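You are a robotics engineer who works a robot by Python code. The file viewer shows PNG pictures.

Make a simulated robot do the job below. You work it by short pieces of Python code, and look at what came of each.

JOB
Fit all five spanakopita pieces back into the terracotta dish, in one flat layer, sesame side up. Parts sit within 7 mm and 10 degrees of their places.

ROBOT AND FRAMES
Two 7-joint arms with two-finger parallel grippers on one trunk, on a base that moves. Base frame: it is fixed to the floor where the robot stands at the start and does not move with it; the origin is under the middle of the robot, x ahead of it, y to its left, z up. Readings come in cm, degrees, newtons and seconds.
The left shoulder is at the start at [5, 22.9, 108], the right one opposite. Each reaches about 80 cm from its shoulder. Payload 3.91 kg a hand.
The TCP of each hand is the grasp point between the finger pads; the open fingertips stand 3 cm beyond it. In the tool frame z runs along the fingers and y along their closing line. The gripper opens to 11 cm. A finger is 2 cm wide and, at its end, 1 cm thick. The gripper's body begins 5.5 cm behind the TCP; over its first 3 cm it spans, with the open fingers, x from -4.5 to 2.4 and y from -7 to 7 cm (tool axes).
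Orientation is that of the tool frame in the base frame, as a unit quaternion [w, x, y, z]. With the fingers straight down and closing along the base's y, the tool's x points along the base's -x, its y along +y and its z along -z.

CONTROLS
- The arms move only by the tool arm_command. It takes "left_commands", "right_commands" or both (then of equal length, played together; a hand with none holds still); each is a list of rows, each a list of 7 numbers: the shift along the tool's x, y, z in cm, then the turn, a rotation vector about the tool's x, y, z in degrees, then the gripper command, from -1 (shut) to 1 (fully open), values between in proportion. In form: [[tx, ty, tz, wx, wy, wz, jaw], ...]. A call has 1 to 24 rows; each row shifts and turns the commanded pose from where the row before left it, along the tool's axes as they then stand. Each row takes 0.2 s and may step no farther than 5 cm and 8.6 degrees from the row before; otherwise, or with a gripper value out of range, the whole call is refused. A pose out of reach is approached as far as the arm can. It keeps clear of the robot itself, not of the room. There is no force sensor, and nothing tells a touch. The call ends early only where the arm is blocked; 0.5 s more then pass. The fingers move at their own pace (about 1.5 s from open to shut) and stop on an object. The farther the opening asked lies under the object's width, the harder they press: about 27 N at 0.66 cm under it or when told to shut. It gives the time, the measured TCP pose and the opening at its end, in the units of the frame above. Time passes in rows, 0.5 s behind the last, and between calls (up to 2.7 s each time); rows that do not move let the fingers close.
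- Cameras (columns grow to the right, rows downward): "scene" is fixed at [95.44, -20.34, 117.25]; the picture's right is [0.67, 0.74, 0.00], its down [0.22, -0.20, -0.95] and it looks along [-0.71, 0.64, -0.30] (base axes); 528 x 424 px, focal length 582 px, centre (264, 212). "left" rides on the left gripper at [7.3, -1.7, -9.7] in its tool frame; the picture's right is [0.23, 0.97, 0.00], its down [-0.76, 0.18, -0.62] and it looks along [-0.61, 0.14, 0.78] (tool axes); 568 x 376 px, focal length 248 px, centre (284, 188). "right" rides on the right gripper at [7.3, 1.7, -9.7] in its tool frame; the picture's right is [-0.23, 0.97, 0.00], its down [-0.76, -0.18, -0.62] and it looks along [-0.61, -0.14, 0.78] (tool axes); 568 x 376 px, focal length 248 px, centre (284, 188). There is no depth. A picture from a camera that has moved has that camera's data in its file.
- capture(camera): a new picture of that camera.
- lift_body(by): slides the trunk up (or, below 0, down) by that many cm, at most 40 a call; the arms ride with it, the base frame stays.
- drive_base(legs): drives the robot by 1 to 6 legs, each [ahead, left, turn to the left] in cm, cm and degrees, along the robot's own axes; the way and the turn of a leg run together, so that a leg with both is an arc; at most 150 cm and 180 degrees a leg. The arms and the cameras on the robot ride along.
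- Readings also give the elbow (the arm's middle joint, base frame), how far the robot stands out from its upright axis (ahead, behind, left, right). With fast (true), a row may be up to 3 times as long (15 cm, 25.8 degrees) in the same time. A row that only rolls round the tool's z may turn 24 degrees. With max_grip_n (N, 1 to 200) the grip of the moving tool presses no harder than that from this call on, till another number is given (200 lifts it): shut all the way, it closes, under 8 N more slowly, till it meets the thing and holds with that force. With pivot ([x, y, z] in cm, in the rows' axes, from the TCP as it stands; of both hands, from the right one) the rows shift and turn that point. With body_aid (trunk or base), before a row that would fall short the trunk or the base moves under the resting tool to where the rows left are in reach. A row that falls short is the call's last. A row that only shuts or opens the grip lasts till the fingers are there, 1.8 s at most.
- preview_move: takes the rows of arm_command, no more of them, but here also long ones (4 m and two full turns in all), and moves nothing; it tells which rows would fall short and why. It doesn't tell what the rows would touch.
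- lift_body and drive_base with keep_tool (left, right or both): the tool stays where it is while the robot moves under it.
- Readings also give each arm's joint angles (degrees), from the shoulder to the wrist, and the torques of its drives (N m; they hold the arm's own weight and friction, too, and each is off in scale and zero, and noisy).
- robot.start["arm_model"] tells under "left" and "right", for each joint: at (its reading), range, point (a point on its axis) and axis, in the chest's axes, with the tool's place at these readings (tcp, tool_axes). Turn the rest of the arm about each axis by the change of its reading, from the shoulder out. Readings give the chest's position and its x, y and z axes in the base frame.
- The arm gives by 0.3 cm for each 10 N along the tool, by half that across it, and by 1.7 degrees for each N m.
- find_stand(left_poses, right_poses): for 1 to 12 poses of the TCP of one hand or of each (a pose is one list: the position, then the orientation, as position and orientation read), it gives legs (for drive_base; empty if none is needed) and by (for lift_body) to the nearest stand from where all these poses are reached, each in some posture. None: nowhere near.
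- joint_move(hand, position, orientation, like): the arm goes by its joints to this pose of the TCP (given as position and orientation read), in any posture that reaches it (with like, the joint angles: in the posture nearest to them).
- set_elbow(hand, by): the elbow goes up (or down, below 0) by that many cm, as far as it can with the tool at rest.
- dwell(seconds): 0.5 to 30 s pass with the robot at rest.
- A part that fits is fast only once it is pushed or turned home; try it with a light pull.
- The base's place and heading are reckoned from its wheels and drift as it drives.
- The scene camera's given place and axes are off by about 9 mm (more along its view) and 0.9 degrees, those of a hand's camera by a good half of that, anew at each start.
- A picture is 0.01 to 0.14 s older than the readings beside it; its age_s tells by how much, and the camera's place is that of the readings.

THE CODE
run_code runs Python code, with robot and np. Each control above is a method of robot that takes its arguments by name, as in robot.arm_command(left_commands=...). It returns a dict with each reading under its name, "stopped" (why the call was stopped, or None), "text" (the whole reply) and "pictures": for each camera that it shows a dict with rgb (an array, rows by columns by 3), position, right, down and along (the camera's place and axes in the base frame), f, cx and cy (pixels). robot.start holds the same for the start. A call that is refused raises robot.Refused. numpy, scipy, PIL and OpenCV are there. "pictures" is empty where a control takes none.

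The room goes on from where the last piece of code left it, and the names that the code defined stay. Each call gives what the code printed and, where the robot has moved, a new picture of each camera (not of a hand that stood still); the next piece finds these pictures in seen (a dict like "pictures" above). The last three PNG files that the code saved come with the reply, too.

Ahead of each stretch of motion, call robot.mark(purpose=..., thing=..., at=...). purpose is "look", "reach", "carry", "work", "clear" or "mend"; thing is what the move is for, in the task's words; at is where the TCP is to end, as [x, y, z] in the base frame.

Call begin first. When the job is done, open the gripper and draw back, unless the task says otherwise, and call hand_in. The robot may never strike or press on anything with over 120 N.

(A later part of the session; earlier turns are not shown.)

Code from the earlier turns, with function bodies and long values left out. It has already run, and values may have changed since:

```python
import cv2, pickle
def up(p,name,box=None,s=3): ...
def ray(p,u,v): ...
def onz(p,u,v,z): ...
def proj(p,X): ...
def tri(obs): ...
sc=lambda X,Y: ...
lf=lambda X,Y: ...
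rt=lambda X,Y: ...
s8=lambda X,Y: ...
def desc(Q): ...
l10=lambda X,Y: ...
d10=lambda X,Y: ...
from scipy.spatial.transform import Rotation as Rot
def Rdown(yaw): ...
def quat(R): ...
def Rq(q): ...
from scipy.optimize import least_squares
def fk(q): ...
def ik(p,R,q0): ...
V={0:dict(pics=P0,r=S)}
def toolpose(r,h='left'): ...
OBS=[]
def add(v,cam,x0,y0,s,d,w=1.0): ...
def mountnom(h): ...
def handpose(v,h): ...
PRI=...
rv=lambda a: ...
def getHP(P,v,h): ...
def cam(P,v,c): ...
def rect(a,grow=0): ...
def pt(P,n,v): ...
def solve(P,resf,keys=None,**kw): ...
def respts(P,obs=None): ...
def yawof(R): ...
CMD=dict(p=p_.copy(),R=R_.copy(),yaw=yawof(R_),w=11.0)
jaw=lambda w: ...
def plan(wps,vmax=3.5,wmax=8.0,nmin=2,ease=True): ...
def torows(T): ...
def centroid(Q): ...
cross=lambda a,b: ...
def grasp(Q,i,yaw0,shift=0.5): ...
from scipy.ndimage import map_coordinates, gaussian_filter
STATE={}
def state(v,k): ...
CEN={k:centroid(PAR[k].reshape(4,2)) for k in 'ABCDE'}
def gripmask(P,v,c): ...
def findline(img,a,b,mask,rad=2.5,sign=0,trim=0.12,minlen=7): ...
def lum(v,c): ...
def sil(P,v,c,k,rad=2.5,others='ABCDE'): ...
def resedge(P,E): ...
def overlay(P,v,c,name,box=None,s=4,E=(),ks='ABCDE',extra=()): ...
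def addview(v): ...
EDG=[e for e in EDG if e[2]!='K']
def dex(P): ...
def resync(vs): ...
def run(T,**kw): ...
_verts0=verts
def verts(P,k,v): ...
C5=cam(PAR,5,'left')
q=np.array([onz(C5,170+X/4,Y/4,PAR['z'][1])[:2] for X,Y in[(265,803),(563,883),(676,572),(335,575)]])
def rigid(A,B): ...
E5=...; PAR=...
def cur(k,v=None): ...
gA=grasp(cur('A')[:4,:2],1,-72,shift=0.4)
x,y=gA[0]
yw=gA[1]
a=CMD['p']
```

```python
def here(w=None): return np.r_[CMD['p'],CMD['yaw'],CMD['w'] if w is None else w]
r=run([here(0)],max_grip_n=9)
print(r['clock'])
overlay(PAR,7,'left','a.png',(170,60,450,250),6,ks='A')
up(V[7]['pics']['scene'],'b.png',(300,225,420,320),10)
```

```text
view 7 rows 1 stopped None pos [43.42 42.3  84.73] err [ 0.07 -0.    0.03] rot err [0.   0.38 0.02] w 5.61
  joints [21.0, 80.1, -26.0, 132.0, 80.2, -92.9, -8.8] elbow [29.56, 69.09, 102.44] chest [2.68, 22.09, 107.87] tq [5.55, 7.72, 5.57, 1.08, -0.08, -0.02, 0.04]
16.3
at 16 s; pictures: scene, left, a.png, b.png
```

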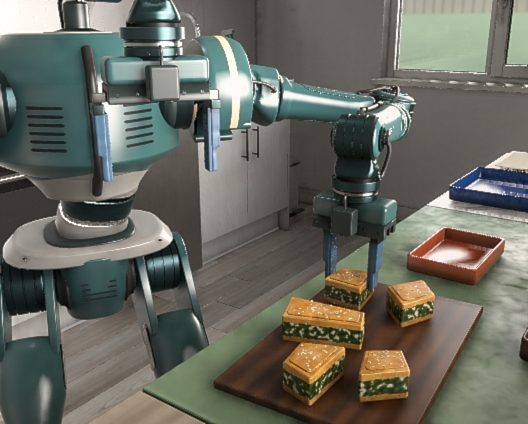

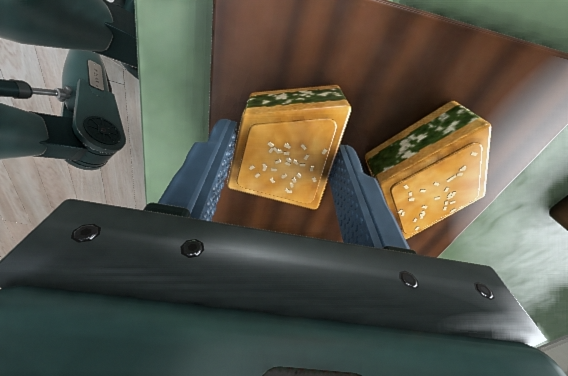

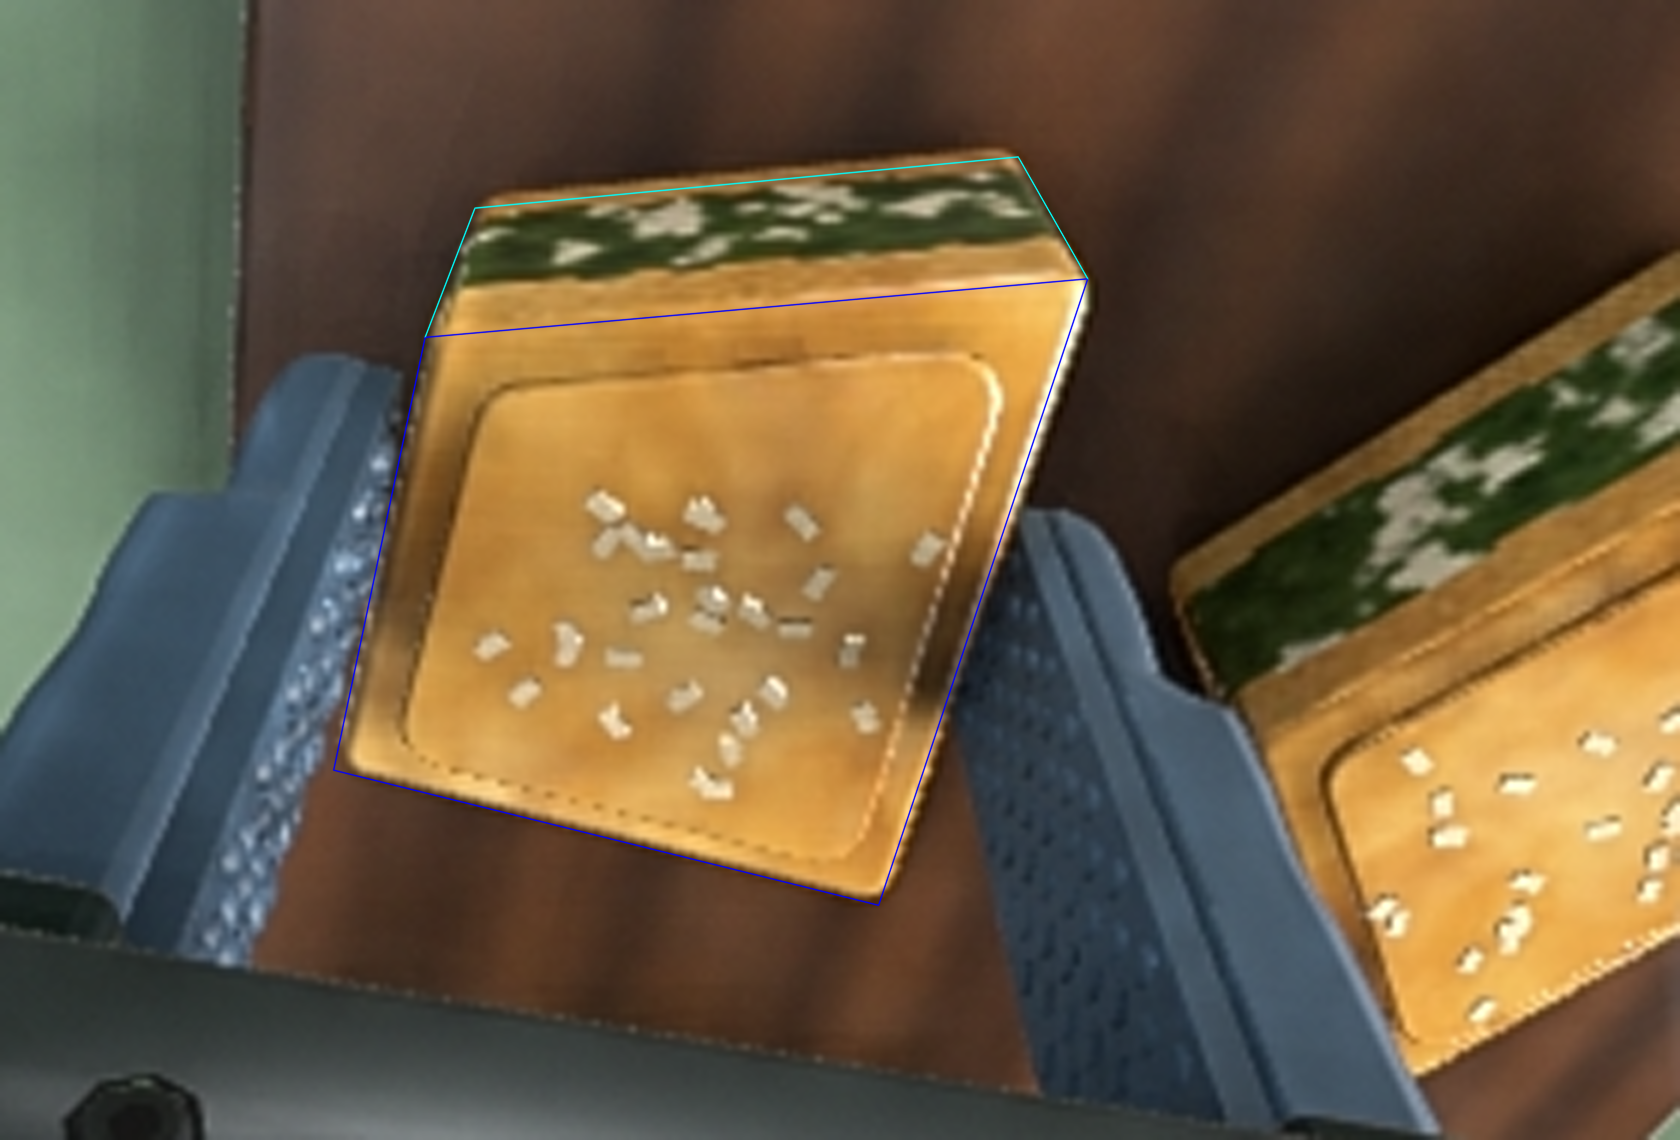

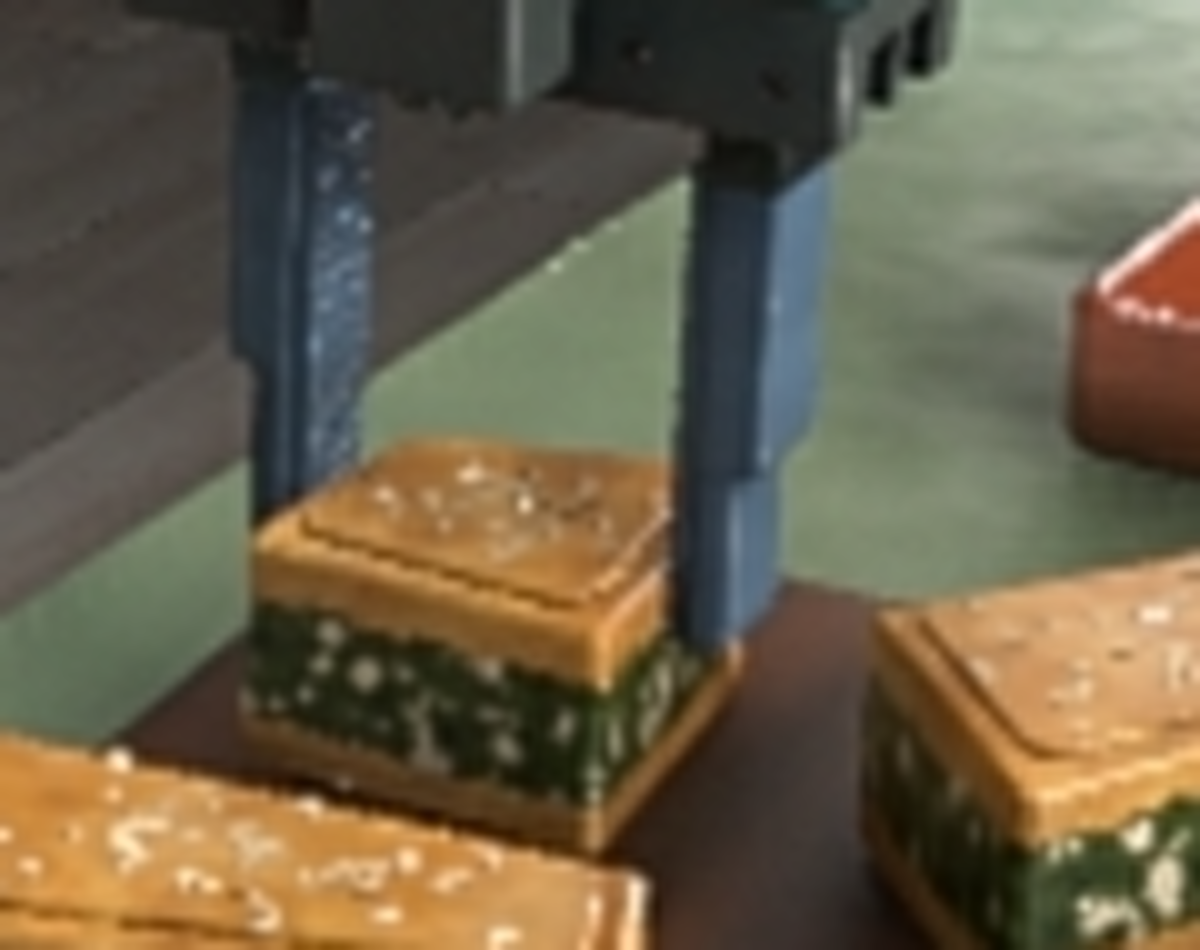

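```python
ADJ=[('C',2,'B',0),('C',2,'D',0),('B',1,'D',3),('B',2,'E',3),('D',2,'A',2),('A',1,'E',0)]
WALL=[('C',0,0),('C',1,1),('C',3,3),('D',1,1),('A',3,1),('A',0,2),('E',1,2),('E',2,3),('B',3,3)]
def place2(P,k,a): return (P[k].reshape(4,2)-CEN[k])@rv([0,0,a[2]])[:2,:2].T+a[:2]
def sd_edge(Q,i,X):   # signed distance outside edge i of CCW polygon
    e=Q[(i+1)%4]-Q[i];e=e/np.linalg.norm(e);return (X-Q[i])@np.array([e[1],-e[0]])
def gaps(Qs,D):
    g={}
    for a,i,b,j in ADJ:
        g[a+b]=sd_edge(Qs[a],i,Qs[b][[j,(j+1)%4]]) if a+b!='DA' else sd_edge(Qs[a],i,Qs[b][[j,(j+1)%4]])
    for a,i,w in WALL: g[a+'w%d'%w]=-sd_edge(D,w,Qs[a][[i,(i+1)%4]])
    return g
def layout(P):
    D=rect(P['dish']);d=P['dish'];R=rv([0,0,d[2]])[:2,:2]
    x0=np.concatenate([np.r_[d[:2]+R@u,t] for u,t in[([2.4,5.6],179),([-2.2,0.3],34),([-.4,-5.9],-20),([3,-1],1),([-3,6],55)]]+[[.3,.3,.3]])
    def f(x):
        g=gaps({k:place2(P,k,x[3*i:3*i+3]) for i,k in enumerate('ABCDE')},D)
        return np.concatenate([v-(x[15] if 'w' not in n else x[16+int(n[-1])%2]) for n,v in g.items()]+[[0.3*(x[16]-x[17])]])
    x=least_squares(f,x0).x
    L={k:x[3*i:3*i+3] for i,k in enumerate('ABCDE')}
    return L,x[15:],gaps({k:place2(P,k,L[k]) for k in L},D)
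LAY,g0,gg=layout(PAR);print(LAY,g0,gg)
def inhand_init(k,v):
    p,R=getHP(PAR,v,'left');Rf=R@np.diag([-1.,1,-1]);a=PAR[state(v-1,k)]
    PAR['h'+k]=np.r_[Rf.T@(np.r_[a[:2],PAR['z'][1]]-p),0,0,a[2]-V[v]['cmd'][3]]
    PRI['h'+k]=(PAR['h'+k].copy(),[.5,.3,.06,2,.6,5]);STATE[k].append((v,'h'+k))
inhand_init('A',7);print(PAR['hA'])
def tcp_for(k,a):
    h=PAR['h'+k];yaw=a[2]-h[5]
    return a[:2]-rv([0,0,yaw])[:2,:2]@h[:2],yaw
c,yw=tcp_for('A',LAY['A']);print(c,yw)
x,y=CMD['p'][:2]
TA=plan([(x,y,89.5,CMD['yaw']+2,0),(43.8,50,92.5,-25,0),(44.5,59,93,30,0),(46,69,91.5,72,0),(*c,88.2,yw,0)],vmax=2.6,wmax=8.3)
print(len(TA));print(TA)
```

```text
{'A': array([ 46.42,  75.84, 179.07]), 'B': array([43.24, 69.74, 33.99]), 'C': array([ 46.47,  64.15, -19.89]), 'D': array([48.78, 69.89,  1.23]), 'E': array([41.76, 75.26, 54.86])} [0.2  0.42 0.31] {'CB': array([0.2 , 0.22]), 'CD': array([0.16, 0.23]), 'BD': array([0.21, 0.21]), 'BE': array([0.21, 0.21]), 'DA': array([0.17, 0.22]), 'AE': array([0.18, 0.2 ]), 'Cw0': array([0.41, 0.44]), 'Cw1': array([0.31, 0.32]), 'Cw3': array([0.31, 0.32]), 'Dw1': array([0.32, 0.31]), 'Aw1': array([0.29, 0.3 ]), 'Aw2': array([0.44, 0.4 ]), 'Ew2': array([0.44, 0.42]), 'Ew3': array([0.31, 0.28]), 'Bw3': array([0.32, 0.31])}
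[ 0.46  0.24 -2.09  0.    0.   73.  ]
[46.78 75.47] 106.0683393130102
25
[[ 43.36  42.3   85.97 -74.8    0.  ]
 [ 43.36  42.3   88.51 -73.85   0.  ]
 [ 43.39  42.85  90.51 -68.2    0.  ]
 [ 43.46  44.13  91.24 -60.1    0.  ]
 [ 43.53  45.47  91.69 -51.99   0.  ]
 [ 43.61  46.84  92.02 -43.89   0.  ]
 [ 43.69  48.21  92.27 -35.78   0.  ]
 [ 43.77  49.56  92.45 -27.67   0.  ]
 [ 43.86  50.87  92.58 -19.57   0.  ]
 [ 43.94  52.12  92.7  -11.46   0.  ]
 [ 44.03  53.36  92.8   -3.36   0.  ]
 [ 44.12  54.62  92.88   4.75   0.  ]
 [ 44.22  55.93  92.94  12.85   0.  ]
 [ 44.34  57.32  92.98  20.96   0.  ]
 [ 44.48  58.82  93.    29.07   0.  ]
 [ 44.68  60.53  92.94  37.17   0.  ]
 [ 44.97  62.47  92.74  45.28   0.  ]
 [ 45.31  64.53  92.43  53.38   0.  ]
 [ 45.64  66.58  92.05  61.49   0.  ]
 [ 45.93  68.48  91.63  69.59   0.  ]
 [ 46.15  70.18  91.14  77.7    0.  ]
 [ 46.36  71.79  90.47  85.8    0.  ]
 [ 46.54  73.33  89.64  93.91   0.  ]
 [ 46.71  74.78  88.7  102.02   0.  ]
 [ 46.78  75.47  88.2  106.07   0.  ]]
at 16 s; pictures: none, as the robot has not moved
```

```python
robot.mark(purpose="carry",thing="spanakopita piece (large corner piece)",at=[float(c[0]),float(c[1]),83.9])
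r=run(TA[:13])
overlay(PAR,8,'left','a.png',(150,0,568,260),4,ks='A',extra=dex(PAR))
```

```text
view 8 rows 13 stopped None pos [44.33 55.89 93.13] err [ 0.1  -0.04  0.18] rot err [0.09 0.05 0.02] w 5.61
  joints [31.1, 120.0, -41.1, 123.3, 108.7, -71.6, 45.5] elbow [19.15, 70.01, 120.59] chest [2.7, 22.1, 107.87] tq [2.04, 8.41, 5.74, -1.81, 0.06, -0.08, 0.06]
at 19 s; pictures: scene, left, a.png
```

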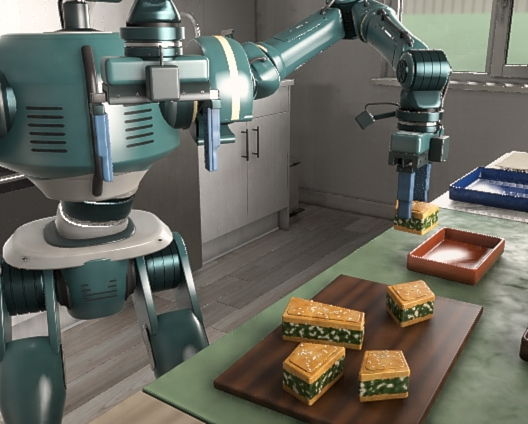

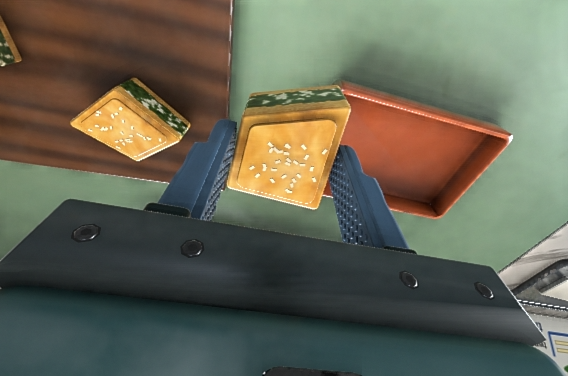

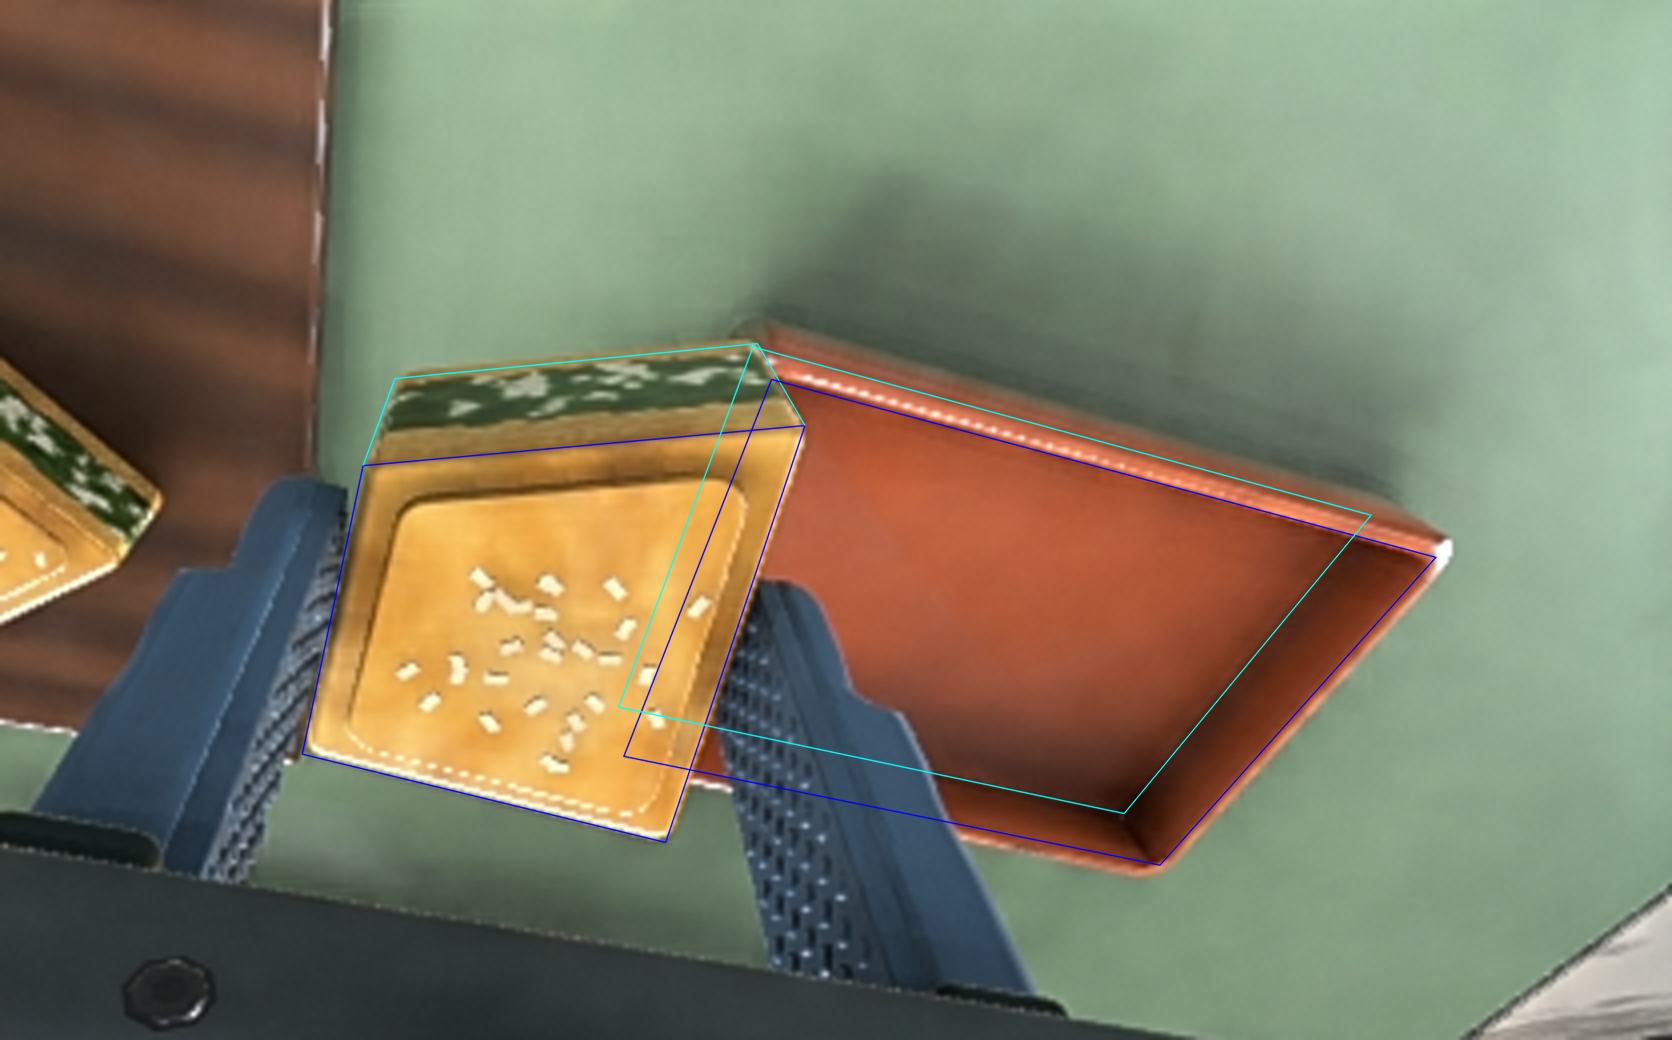

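```python
r=run(TA[13:19]);r=run(TA[19:])
overlay(PAR,9,'left','a.png',(130,0,500,260),4,ks='A',extra=dex(PAR))
overlay(PAR,10,'left','b.png',(130,0,500,260),4,ks='A',extra=dex(PAR))
overlay(PAR,10,'scene','c.png',(395,180,528,295),10,ks='A',extra=dex(PAR))
```

```text
view 9 rows 6 stopped None pos [45.74 66.59 92.22] err [0.1  0.01 0.17] rot err [ 0.05 -0.17  0.09] w 5.61
  joints [30.0, 124.6, -53.1, 107.7, 114.9, -65.9, 70.5] elbow [17.89, 69.47, 122.62] chest [2.69, 22.1, 107.87] tq [2.49, 10.99, 5.52, -1.94, -0.13, 0.13, 0.1]
view 10 rows 6 stopped None pos [46.83 75.49 88.23] err [0.06 0.02 0.03] rot err [0.28 0.01 0.28] w 5.61
  joints [24.6, 119.3, -60.2, 89.7, 120.4, -61.3, 97.6] elbow [20.56, 69.52, 120.44] chest [2.69, 22.1, 107.87] tq [1.49, 13.0, 5.65, -2.52, -0.13, 0.1, 0.01]
at 23 s; pictures: scene, left, a.png, b.png, c.png
```

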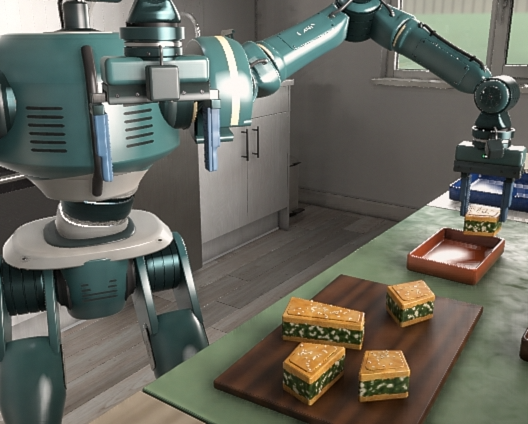

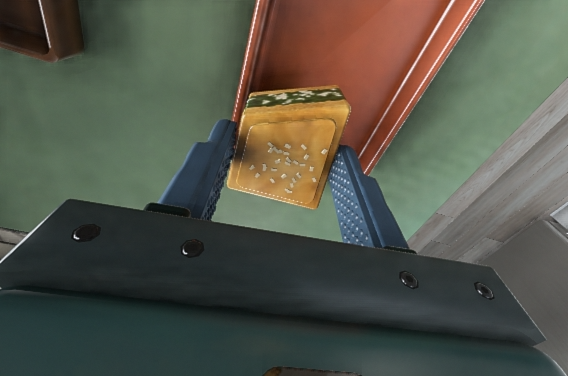

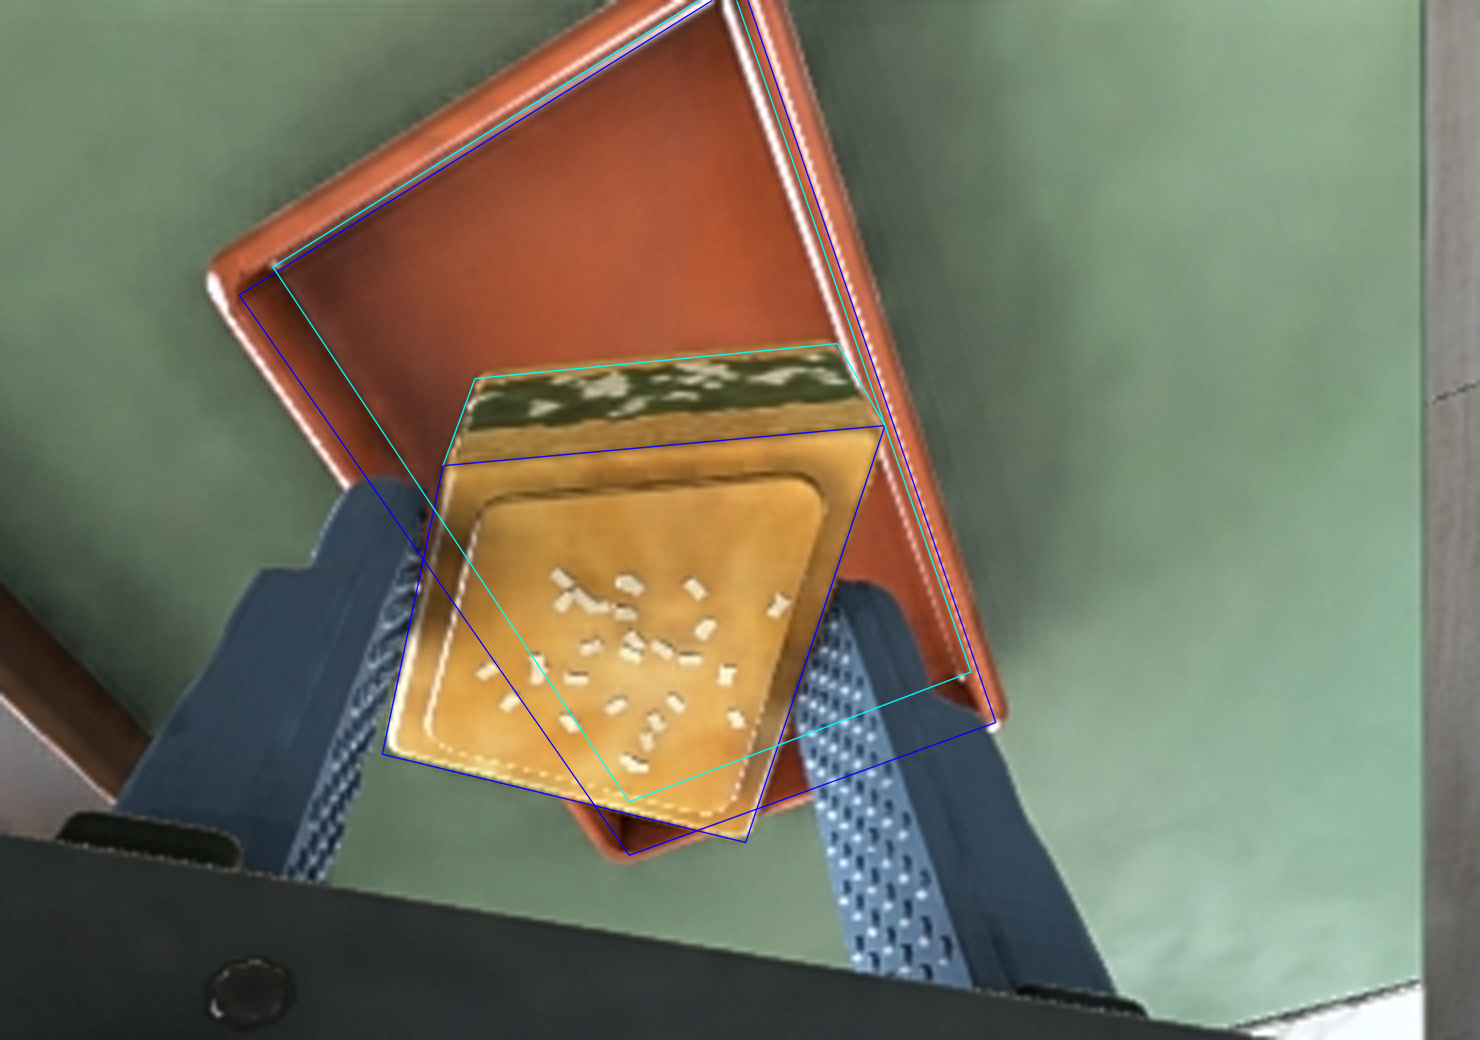

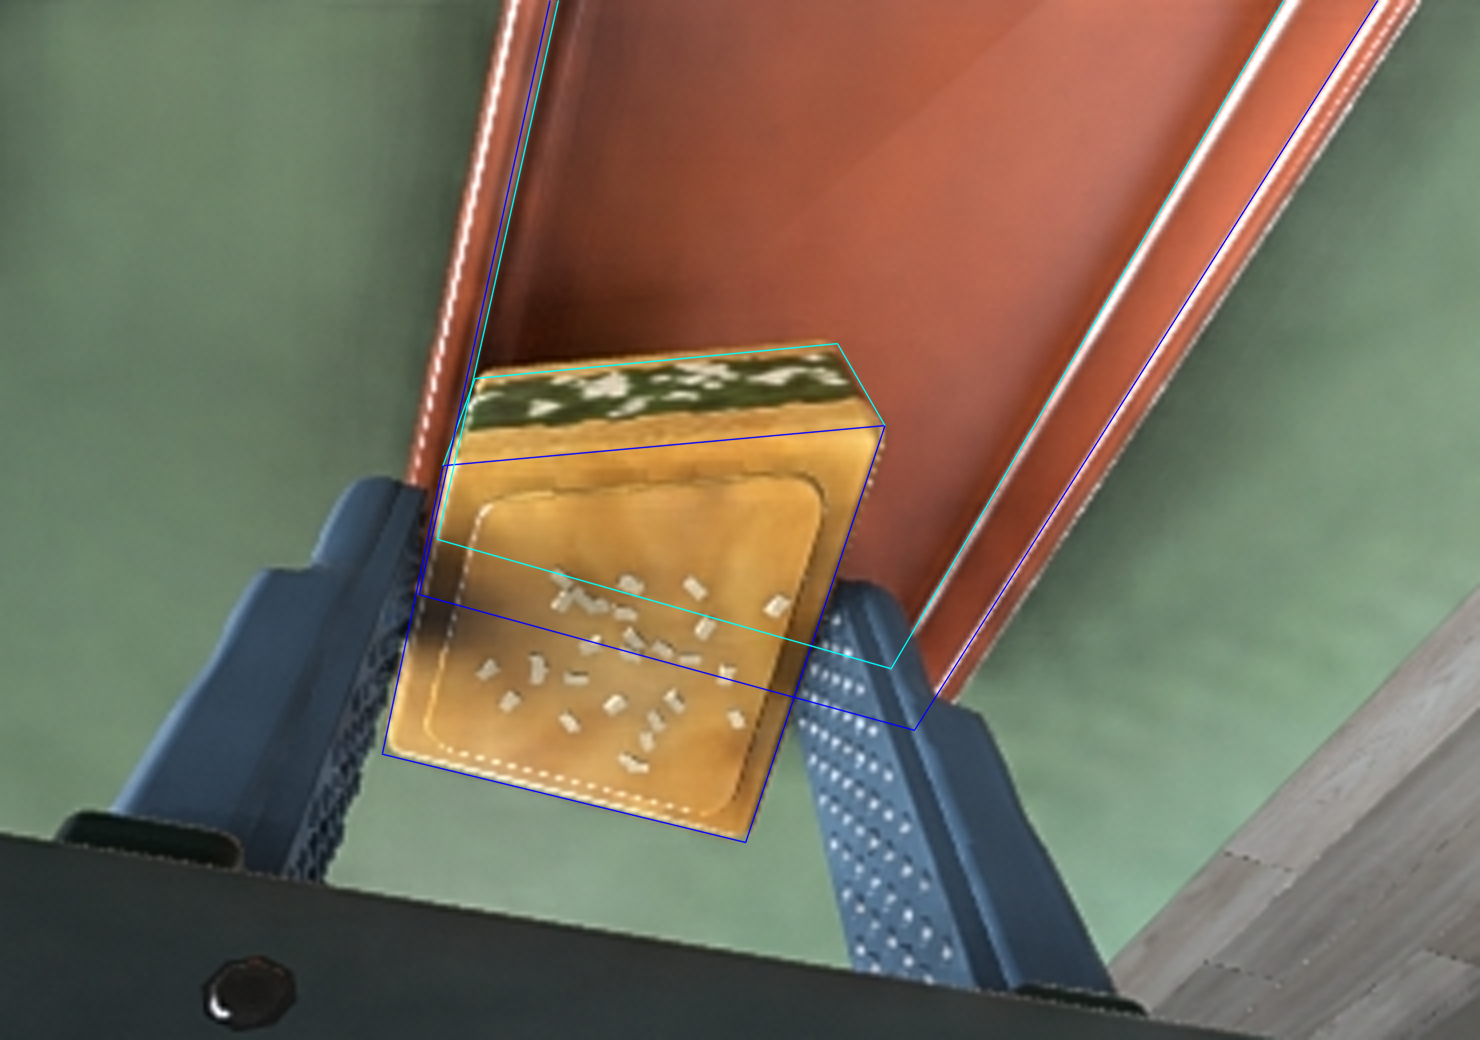

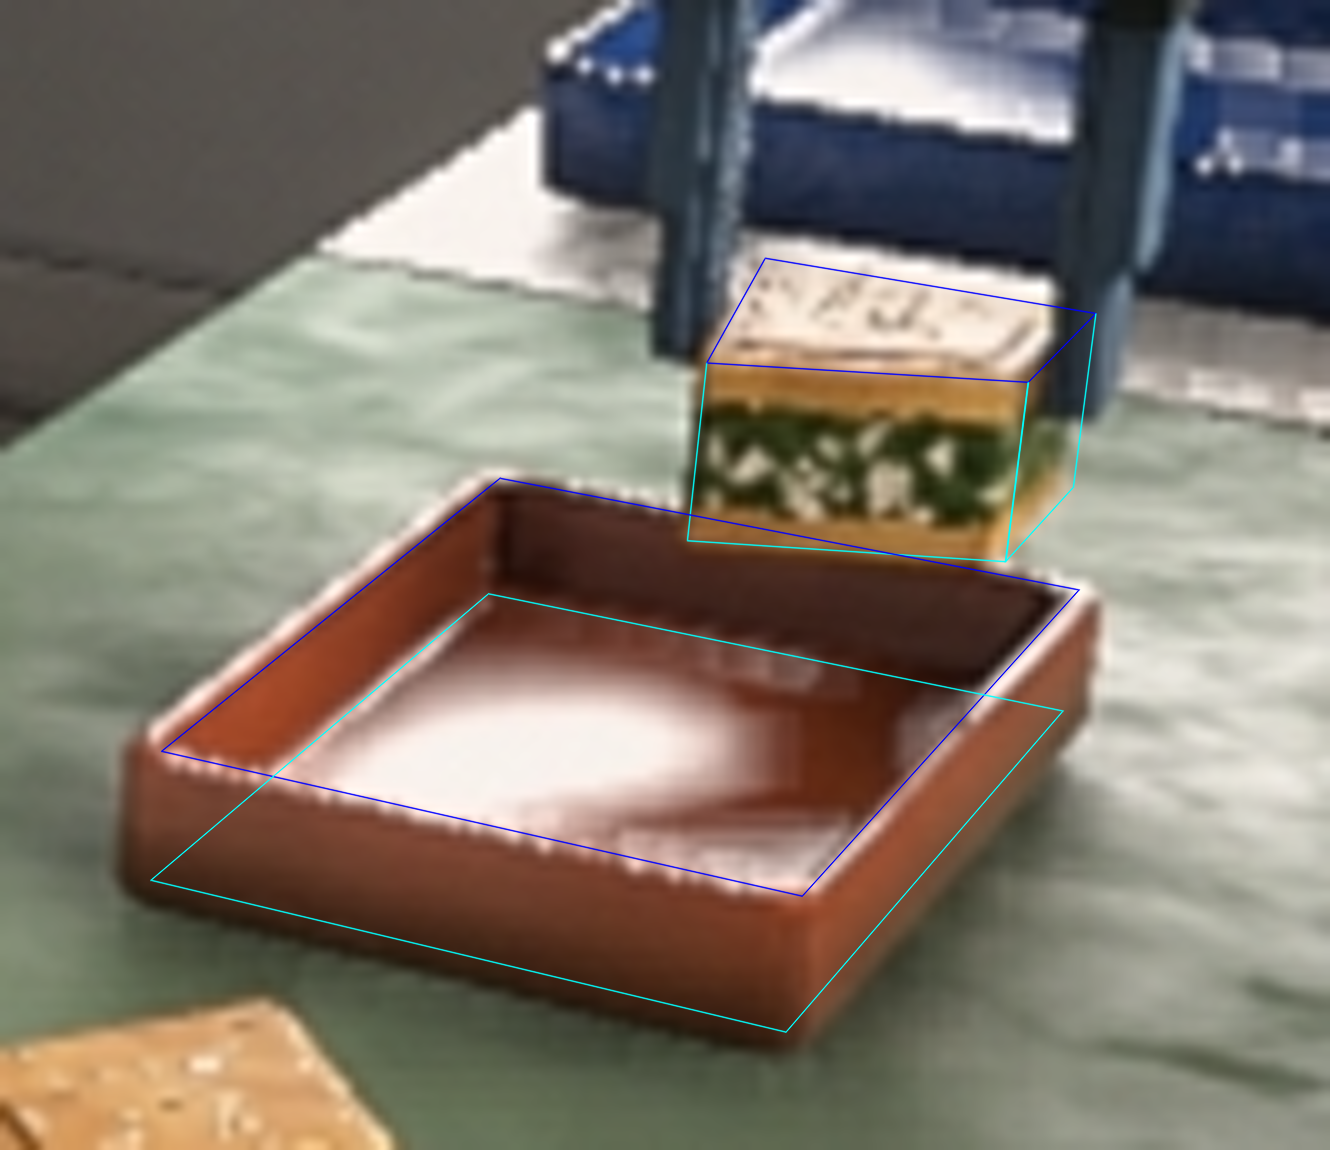

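```python
# rim as a tube: centreline rectangle 'rim' = cx,cy,theta,W,L,z ; radius rho
d=PAR['dish'];PAR['rim']=np.array([d[0],d[1],d[2],d[3]+.5,d[4]+.5,d[5]-.2]);PAR['rho']=np.array([.25]);PRI['rho']=(np.array([.25]),[.08])
def occl(P,v,c,others='ABCDE'):
    C=cam(P,v,c);m=gripmask(P,v,c)
    for o in others:
        Y=verts(P,o,v)
        if ((Y-C['position'])@C['along']).min()<2: continue
        m2=np.zeros_like(m);cv2.fillConvexPoly(m2,cv2.convexHull(np.round(proj(C,Y)-.5).astype(np.int32)),1);m|=cv2.dilate(m2,np.ones((7,7),np.uint8))
    return m
def rimname(v): 
    s='rim'
    for v0,n in STATE.get('rim',[]):
        if v>=v0: s=n
    return s
def rimrect(P,v):
    s=rimname(v);a=P['rim'].copy()
    if s!='rim': a[:3]=a[:3]+P[s]
    return a
def tube(P,v,w,C,side):
    a=rimrect(P,v);Q=np.c_[rect(a),[a[5]]*4];A,B=Q[w],Q[(w+1)%4];e=(B-A)/np.linalg.norm(B-A);out=np.array([e[1],-e[0],0])
    n=np.cross(e,A-C['position']);n/=np.linalg.norm(n)
    if n@out<0: n=-n
    return A+side*P['rho'][0]*n,B+side*P['rho'][0]*n,(C['position']-A)@out
def clipseg(C,A,B):
    za,zb=(A-C['position'])@C['along'],(B-C['position'])@C['along']
    if max(za,zb)<5: return None
    if za<5: A=A+(B-A)*(5-za)/(zb-za)
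    elif zb<5: B=B+(A-B)*(5-zb)/(za-zb)
    return proj(C,A),proj(C,B)
def rimedges(P,v,c,rad=2.5):
    C=cam(P,v,c);m=occl(P,v,c);im=V[v]['pics'][c]['rgb'].astype(float);out=[]
    img=gaussian_filter(im[...,0]-0.0*im[...,1],0.5)
    for w in range(4):
        A,B,s=tube(P,v,w,C,1)
        if s>-0.3: continue
        ab=clipseg(C,A,B)
        if ab is None: continue
        a,b=ab;d=(b-a)/np.linalg.norm(b-a);n=np.array([d[1],-d[0]])
        A2,B2,_=tube(P,v,w,C,-1);ab2=clipseg(C,A2,B2)
        sg=-1 if n@(ab2[0]-a)<0 else 1
        f=findline(img,a,b,m,rad,sign=sg,trim=0.06)
        if f: out.append((v,c,'rim',w,1,f[0],f[1]))
    return out
def resrim(P,E):
    out=[]
    for v,c,_,w,side,pts,n in E:
        cc=cam(P,v,c);A,B,_=tube(P,v,w,cc,side);nn=np.cross(A-cc['position'],B-cc['position'])
        l=np.array([nn@cc['right'],nn@cc['down'],nn@cc['along']*cc['f']]);l/=np.hypot(l[0],l[1])
        out.append(((pts-[cc['cx'],cc['cy']])@l[:2]+l[2])/np.sqrt(.35**2+1/n))
    return np.concatenate(out)
RV=[(0,'left'),(1,'left'),(2,'left'),(8,'left'),(9,'left'),(10,'left')]
EDG0=list(EDG)
add(7,'left',170,60,6,{'fL++':(1025,510),'fL+-':(402,375)})
add(6,'left',170,60,6,{'fL++':(1105,523),'fL-+':(1028,685),'fL+-':(297,350)})
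OBS2=[o[:5]+(o[5]*(1 if o[2][0] in 'f' else 0.3),) for o in OBS if o[2][0] not in 'KRF']
for it in range(2):
    ER=[e for v,c in RV for e in rimedges(PAR,v,c,3.5 if it==0 else 2)]
    E2=[e for v,c in [(5,'left'),(5,'scene'),(6,'left'),(7,'left'),(8,'left'),(8,'scene'),(10,'left')] for k in 'ABCDE' for e in sil(PAR,v,c,k,rad=2.5) if not(k=='A' and (v,c)==(8,'scene'))]
    KEYS=[k for k in PAR if k not in('board','zt','dish','n4left')]
    PAR,SD=solve(PAR,lambda P:np.r_[respts(P,OBS2),resedge(P,EDG0+E2),resrim(P,ER)],keys=KEYS,loss='soft_l1',f_scale=1.5,max_nfev=12)
for k in KEYS: print(k,PAR[k],SD[k])
for e,x in zip(ER,resrim(PAR,ER).reshape(-1,2)): print(e[:4],round(e[6]),x)
```

```text
left [-0.45  0.06  0.02  0.42 -0.27 -0.16] [0.03 0.03 0.05 0.09 0.08 0.07]
right [-0.51 -0.2   0.23  0.04 -0.2   0.03] [0.05 0.04 0.07 0.16 0.12 0.09]
scene [-2.1  -1.45  1.25 -0.22  0.63  0.28] [0.24 0.13 0.17 0.1  0.15 0.07]
odo [-0.28  0.03 -0.38] [0.1  0.11 0.12]
z [79.28 82.65] [0.06 0.06]
fing [0.96 0.1  3.  ] [0.01 0.02 0.05]
A [40.   40.92 45.81 42.2  43.33 48.71 38.95 45.58] [0.04 0.04 0.04 0.03 0.03 0.03 0.03 0.03]
B [49.55 43.47 54.47 40.07 55.94 45.81 51.9  49.15] [0.04 0.04 0.06 0.05 0.05 0.04 0.04 0.04]
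C [45.61 26.14 54.29 31.56 52.41 34.59 42.46 31.18] [0.06 0.05 0.07 0.05 0.06 0.04 0.05 0.04]
D [53.3  18.5  57.58 18.36 56.13 25.99 51.7  23.12] [0.08 0.07 0.09 0.07 0.08 0.12 0.08 0.11]
E [60.68 22.7  63.92 27.43 60.89 30.24 58.12 27.2 ] [0.09 0.09 0.09 0.09 0.09 0.08 0.08 0.1 ]
n0left [-0.01 -0.   -0.01 -0.01  0.    0.  ] [0.04 0.04 0.03 0.07 0.07 0.07]
n0right [ 0.    0.   -0.    0.01  0.01 -0.04] [0.04 0.04 0.04 0.07 0.08 0.08]
n1left [-0.04 -0.04 -0.01 -0.07  0.04 -0.04] [0.03 0.04 0.03 0.07 0.07 0.06]
n1right [-0.03 -0.    0.07 -0.02  0.    0.07] [0.04 0.04 0.05 0.07 0.07 0.08]
n2left [ 0.05 -0.    0.04  0.01 -0.07 -0.04] [0.03 0.03 0.03 0.06 0.08 0.06]
n3left [ 0.08  0.02 -0.    0.01 -0.01  0.02] [0.03 0.02 0.03 0.06 0.07 0.07]
bias [0.24] [0.09]
n5left [ 0.02  0.06 -0.01  0.02  0.01  0.02] [0.02 0.03 0.02 0.07 0.06 0.07]
b1A [43.74 41.99 -1.98] [0.03 0.03 0.31]
b1B [52.63 44.45  0.79] [0.03 0.03 0.34]
b1C [48.18 30.5   0.03] [0.03 0.03 0.57]
b1D [54.8  21.48  0.22] [0.03 0.04 0.75]
b1E [60.9  26.68 -0.15] [0.03 0.03 0.9 ]
n6left [-0.   -0.01  0.01 -0.    0.01  0.01] [0.02 0.02 0.02 0.07 0.06 0.07]
n7left [ 0.02 -0.   -0.02  0.    0.   -0.  ] [0.03 0.02 0.03 0.07 0.07 0.07]
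hA [ 0.38  0.22 -2.08  0.29 -0.01 72.81] [0.04 0.03 0.05 0.79 0.59 0.41]
n8left [-0.01 -0.   -0.01  0.02  0.01 -0.03] [0.03 0.03 0.03 0.06 0.07 0.06]
n9left [-0.05 -0.01 -0.02 -0.    0.04  0.03] [0.04 0.03 0.03 0.07 0.08 0.07]
n10left [-0.01 -0.   -0.   -0.    0.   -0.02] [0.03 0.03 0.03 0.07 0.07 0.07]
rim [44.04 77.5  11.2  11.41  2.32 80.72] [0.05 0.09 0.19 0.17 0.05 0.12]
rho [0.26] [0.08]
(0, 'left', 'rim', 1) 25 [0.25 0.09]
(0, 'left', 'rim', 2) 51 [ 0.36 -0.13]
(1, 'left', 'rim', 1) 139 [ 0.16 -0.69]
(1, 'left', 'rim', 2) 22 [-0.04 -0.24]
(2, 'left', 'rim', 1) 90 [-0.37 -0.81]
(8, 'left', 'rim', 1) 31 [ 0.02 -0.15]
(8, 'left', 'rim', 2) 97 [ 0.28 -0.06]
(9, 'left', 'rim', 1) 46 [0.77 0.36]
(9, 'left', 'rim', 2) 19 [ 0.25 -0.25]
(9, 'left', 'rim', 3) 112 [-3.42  1.34]
(10, 'left', 'rim', 1) 88 [ 0.76 -0.62]
(10, 'left', 'rim', 3) 197 [ 0.48 -0.32]
at 23 s; pictures: none, as the robot has not moved
```

```python
d=PAR['dish'];PAR['rim']=np.array([d[0],d[1],d[2],d[3]+.5,d[4]+.5,d[5]-.1]);PRI['rim']=(PAR['rim'].copy(),[1,1,3,1,1,1])
def riminner(P,v,c,rad=2.5,walls=range(4)):
    C=cam(P,v,c);m=occl(P,v,c);im=V[v]['pics'][c]['rgb'].astype(float);out=[]
    img=gaussian_filter(im[...,0],0.5)
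    for w in walls:
        A,B,s=tube(P,v,w,C,-1)
        if s<1.0: continue
        ab=clipseg(C,A,B)
        if ab is None: continue
        a,b=ab;d=(b-a)/np.linalg.norm(b-a);n=np.array([d[1],-d[0]])
        A2,B2,_=tube(P,v,w,C,1);ab2=clipseg(C,A2,B2)
        sg=-1 if n@(ab2[0]-a)<0 else 1
        f=findline(img,a,b,m,rad,sign=sg,trim=0.08)
        if f: out.append((v,c,'rim',w,-1,f[0],f[1]))
    return out
for it in range(2):
    ER=[e for v,c in RV for e in rimedges(PAR,v,c,3.5 if it==0 else 2)+riminner(PAR,v,c,3 if it==0 else 2)]
    PAR,SD=solve(PAR,lambda P:resrim(P,ER),keys=['rim','rho'],loss='soft_l1',f_scale=1.5)
    print(PAR['rim'],SD['rim'],PAR['rho'])
for e,x in zip(ER,resrim(PAR,ER).reshape(-1,2)): print(e[:5],round(e[6]),x)
def rex(P,v,c):
    C=cam(P,v,c);return [(np.array(tube(P,v,w,C,s)[:2]),(0,0,255) if s>0 else (0,255,255)) for w in range(4) for s in(1,-1)]
overlay(PAR,9,'left','a.png',(170,0,400,230),6,ER,ks='',extra=rex(PAR,9,'left'))
overlay(PAR,8,'left','b.png',(320,65,530,230),7,ER,ks='',extra=rex(PAR,8,'left'))
overlay(PAR,1,'scene','c.png',(395,215,520,295),12,ks='',extra=rex(PAR,1,'scene'))
```

```text
[45.55 69.87 11.25 11.43 17.91 80.7 ] [0.01 0.02 0.11 0.02 0.03 0.04] [0.25]
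[45.55 69.87 11.25 11.43 17.91 80.7 ] [0.01 0.02 0.11 0.02 0.03 0.04] [0.25]
(0, 'left', 'rim', 1, 1) 29 [0.04 0.23]
(0, 'left', 'rim', 2, 1) 52 [ 0.37 -0.07]
(0, 'left', 'rim', 0, -1) 48 [ 0.47 -0.2 ]
(0, 'left', 'rim', 3, -1) 77 [0.64 0.48]
(1, 'left', 'rim', 1, 1) 141 [ 0.12 -0.54]
(1, 'left', 'rim', 2, 1) 22 [-0.17 -0.36]
(1, 'left', 'rim', 0, -1) 72 [-0.21 -0.87]
(2, 'left', 'rim', 1, 1) 94 [-0.36 -0.7 ]
(2, 'left', 'rim', 0, -1) 66 [ 0.61 -0.07]
(8, 'left', 'rim', 1, 1) 32 [0.21 0.11]
(8, 'left', 'rim', 2, 1) 97 [0.36 0.13]
(8, 'left', 'rim', 3, -1) 149 [-0.37 -0.14]
(9, 'left', 'rim', 1, 1) 50 [0.69 0.41]
(9, 'left', 'rim', 2, 1) 19 [ 0.2  -0.24]
(9, 'left', 'rim', 3, 1) 110 [-3.56  1.29]
(10, 'left', 'rim', 1, 1) 87 [ 0.53 -0.69]
(10, 'left', 'rim', 3, 1) 197 [ 0.37 -0.22]
at 23 s; pictures: a.png, b.png, c.png
```

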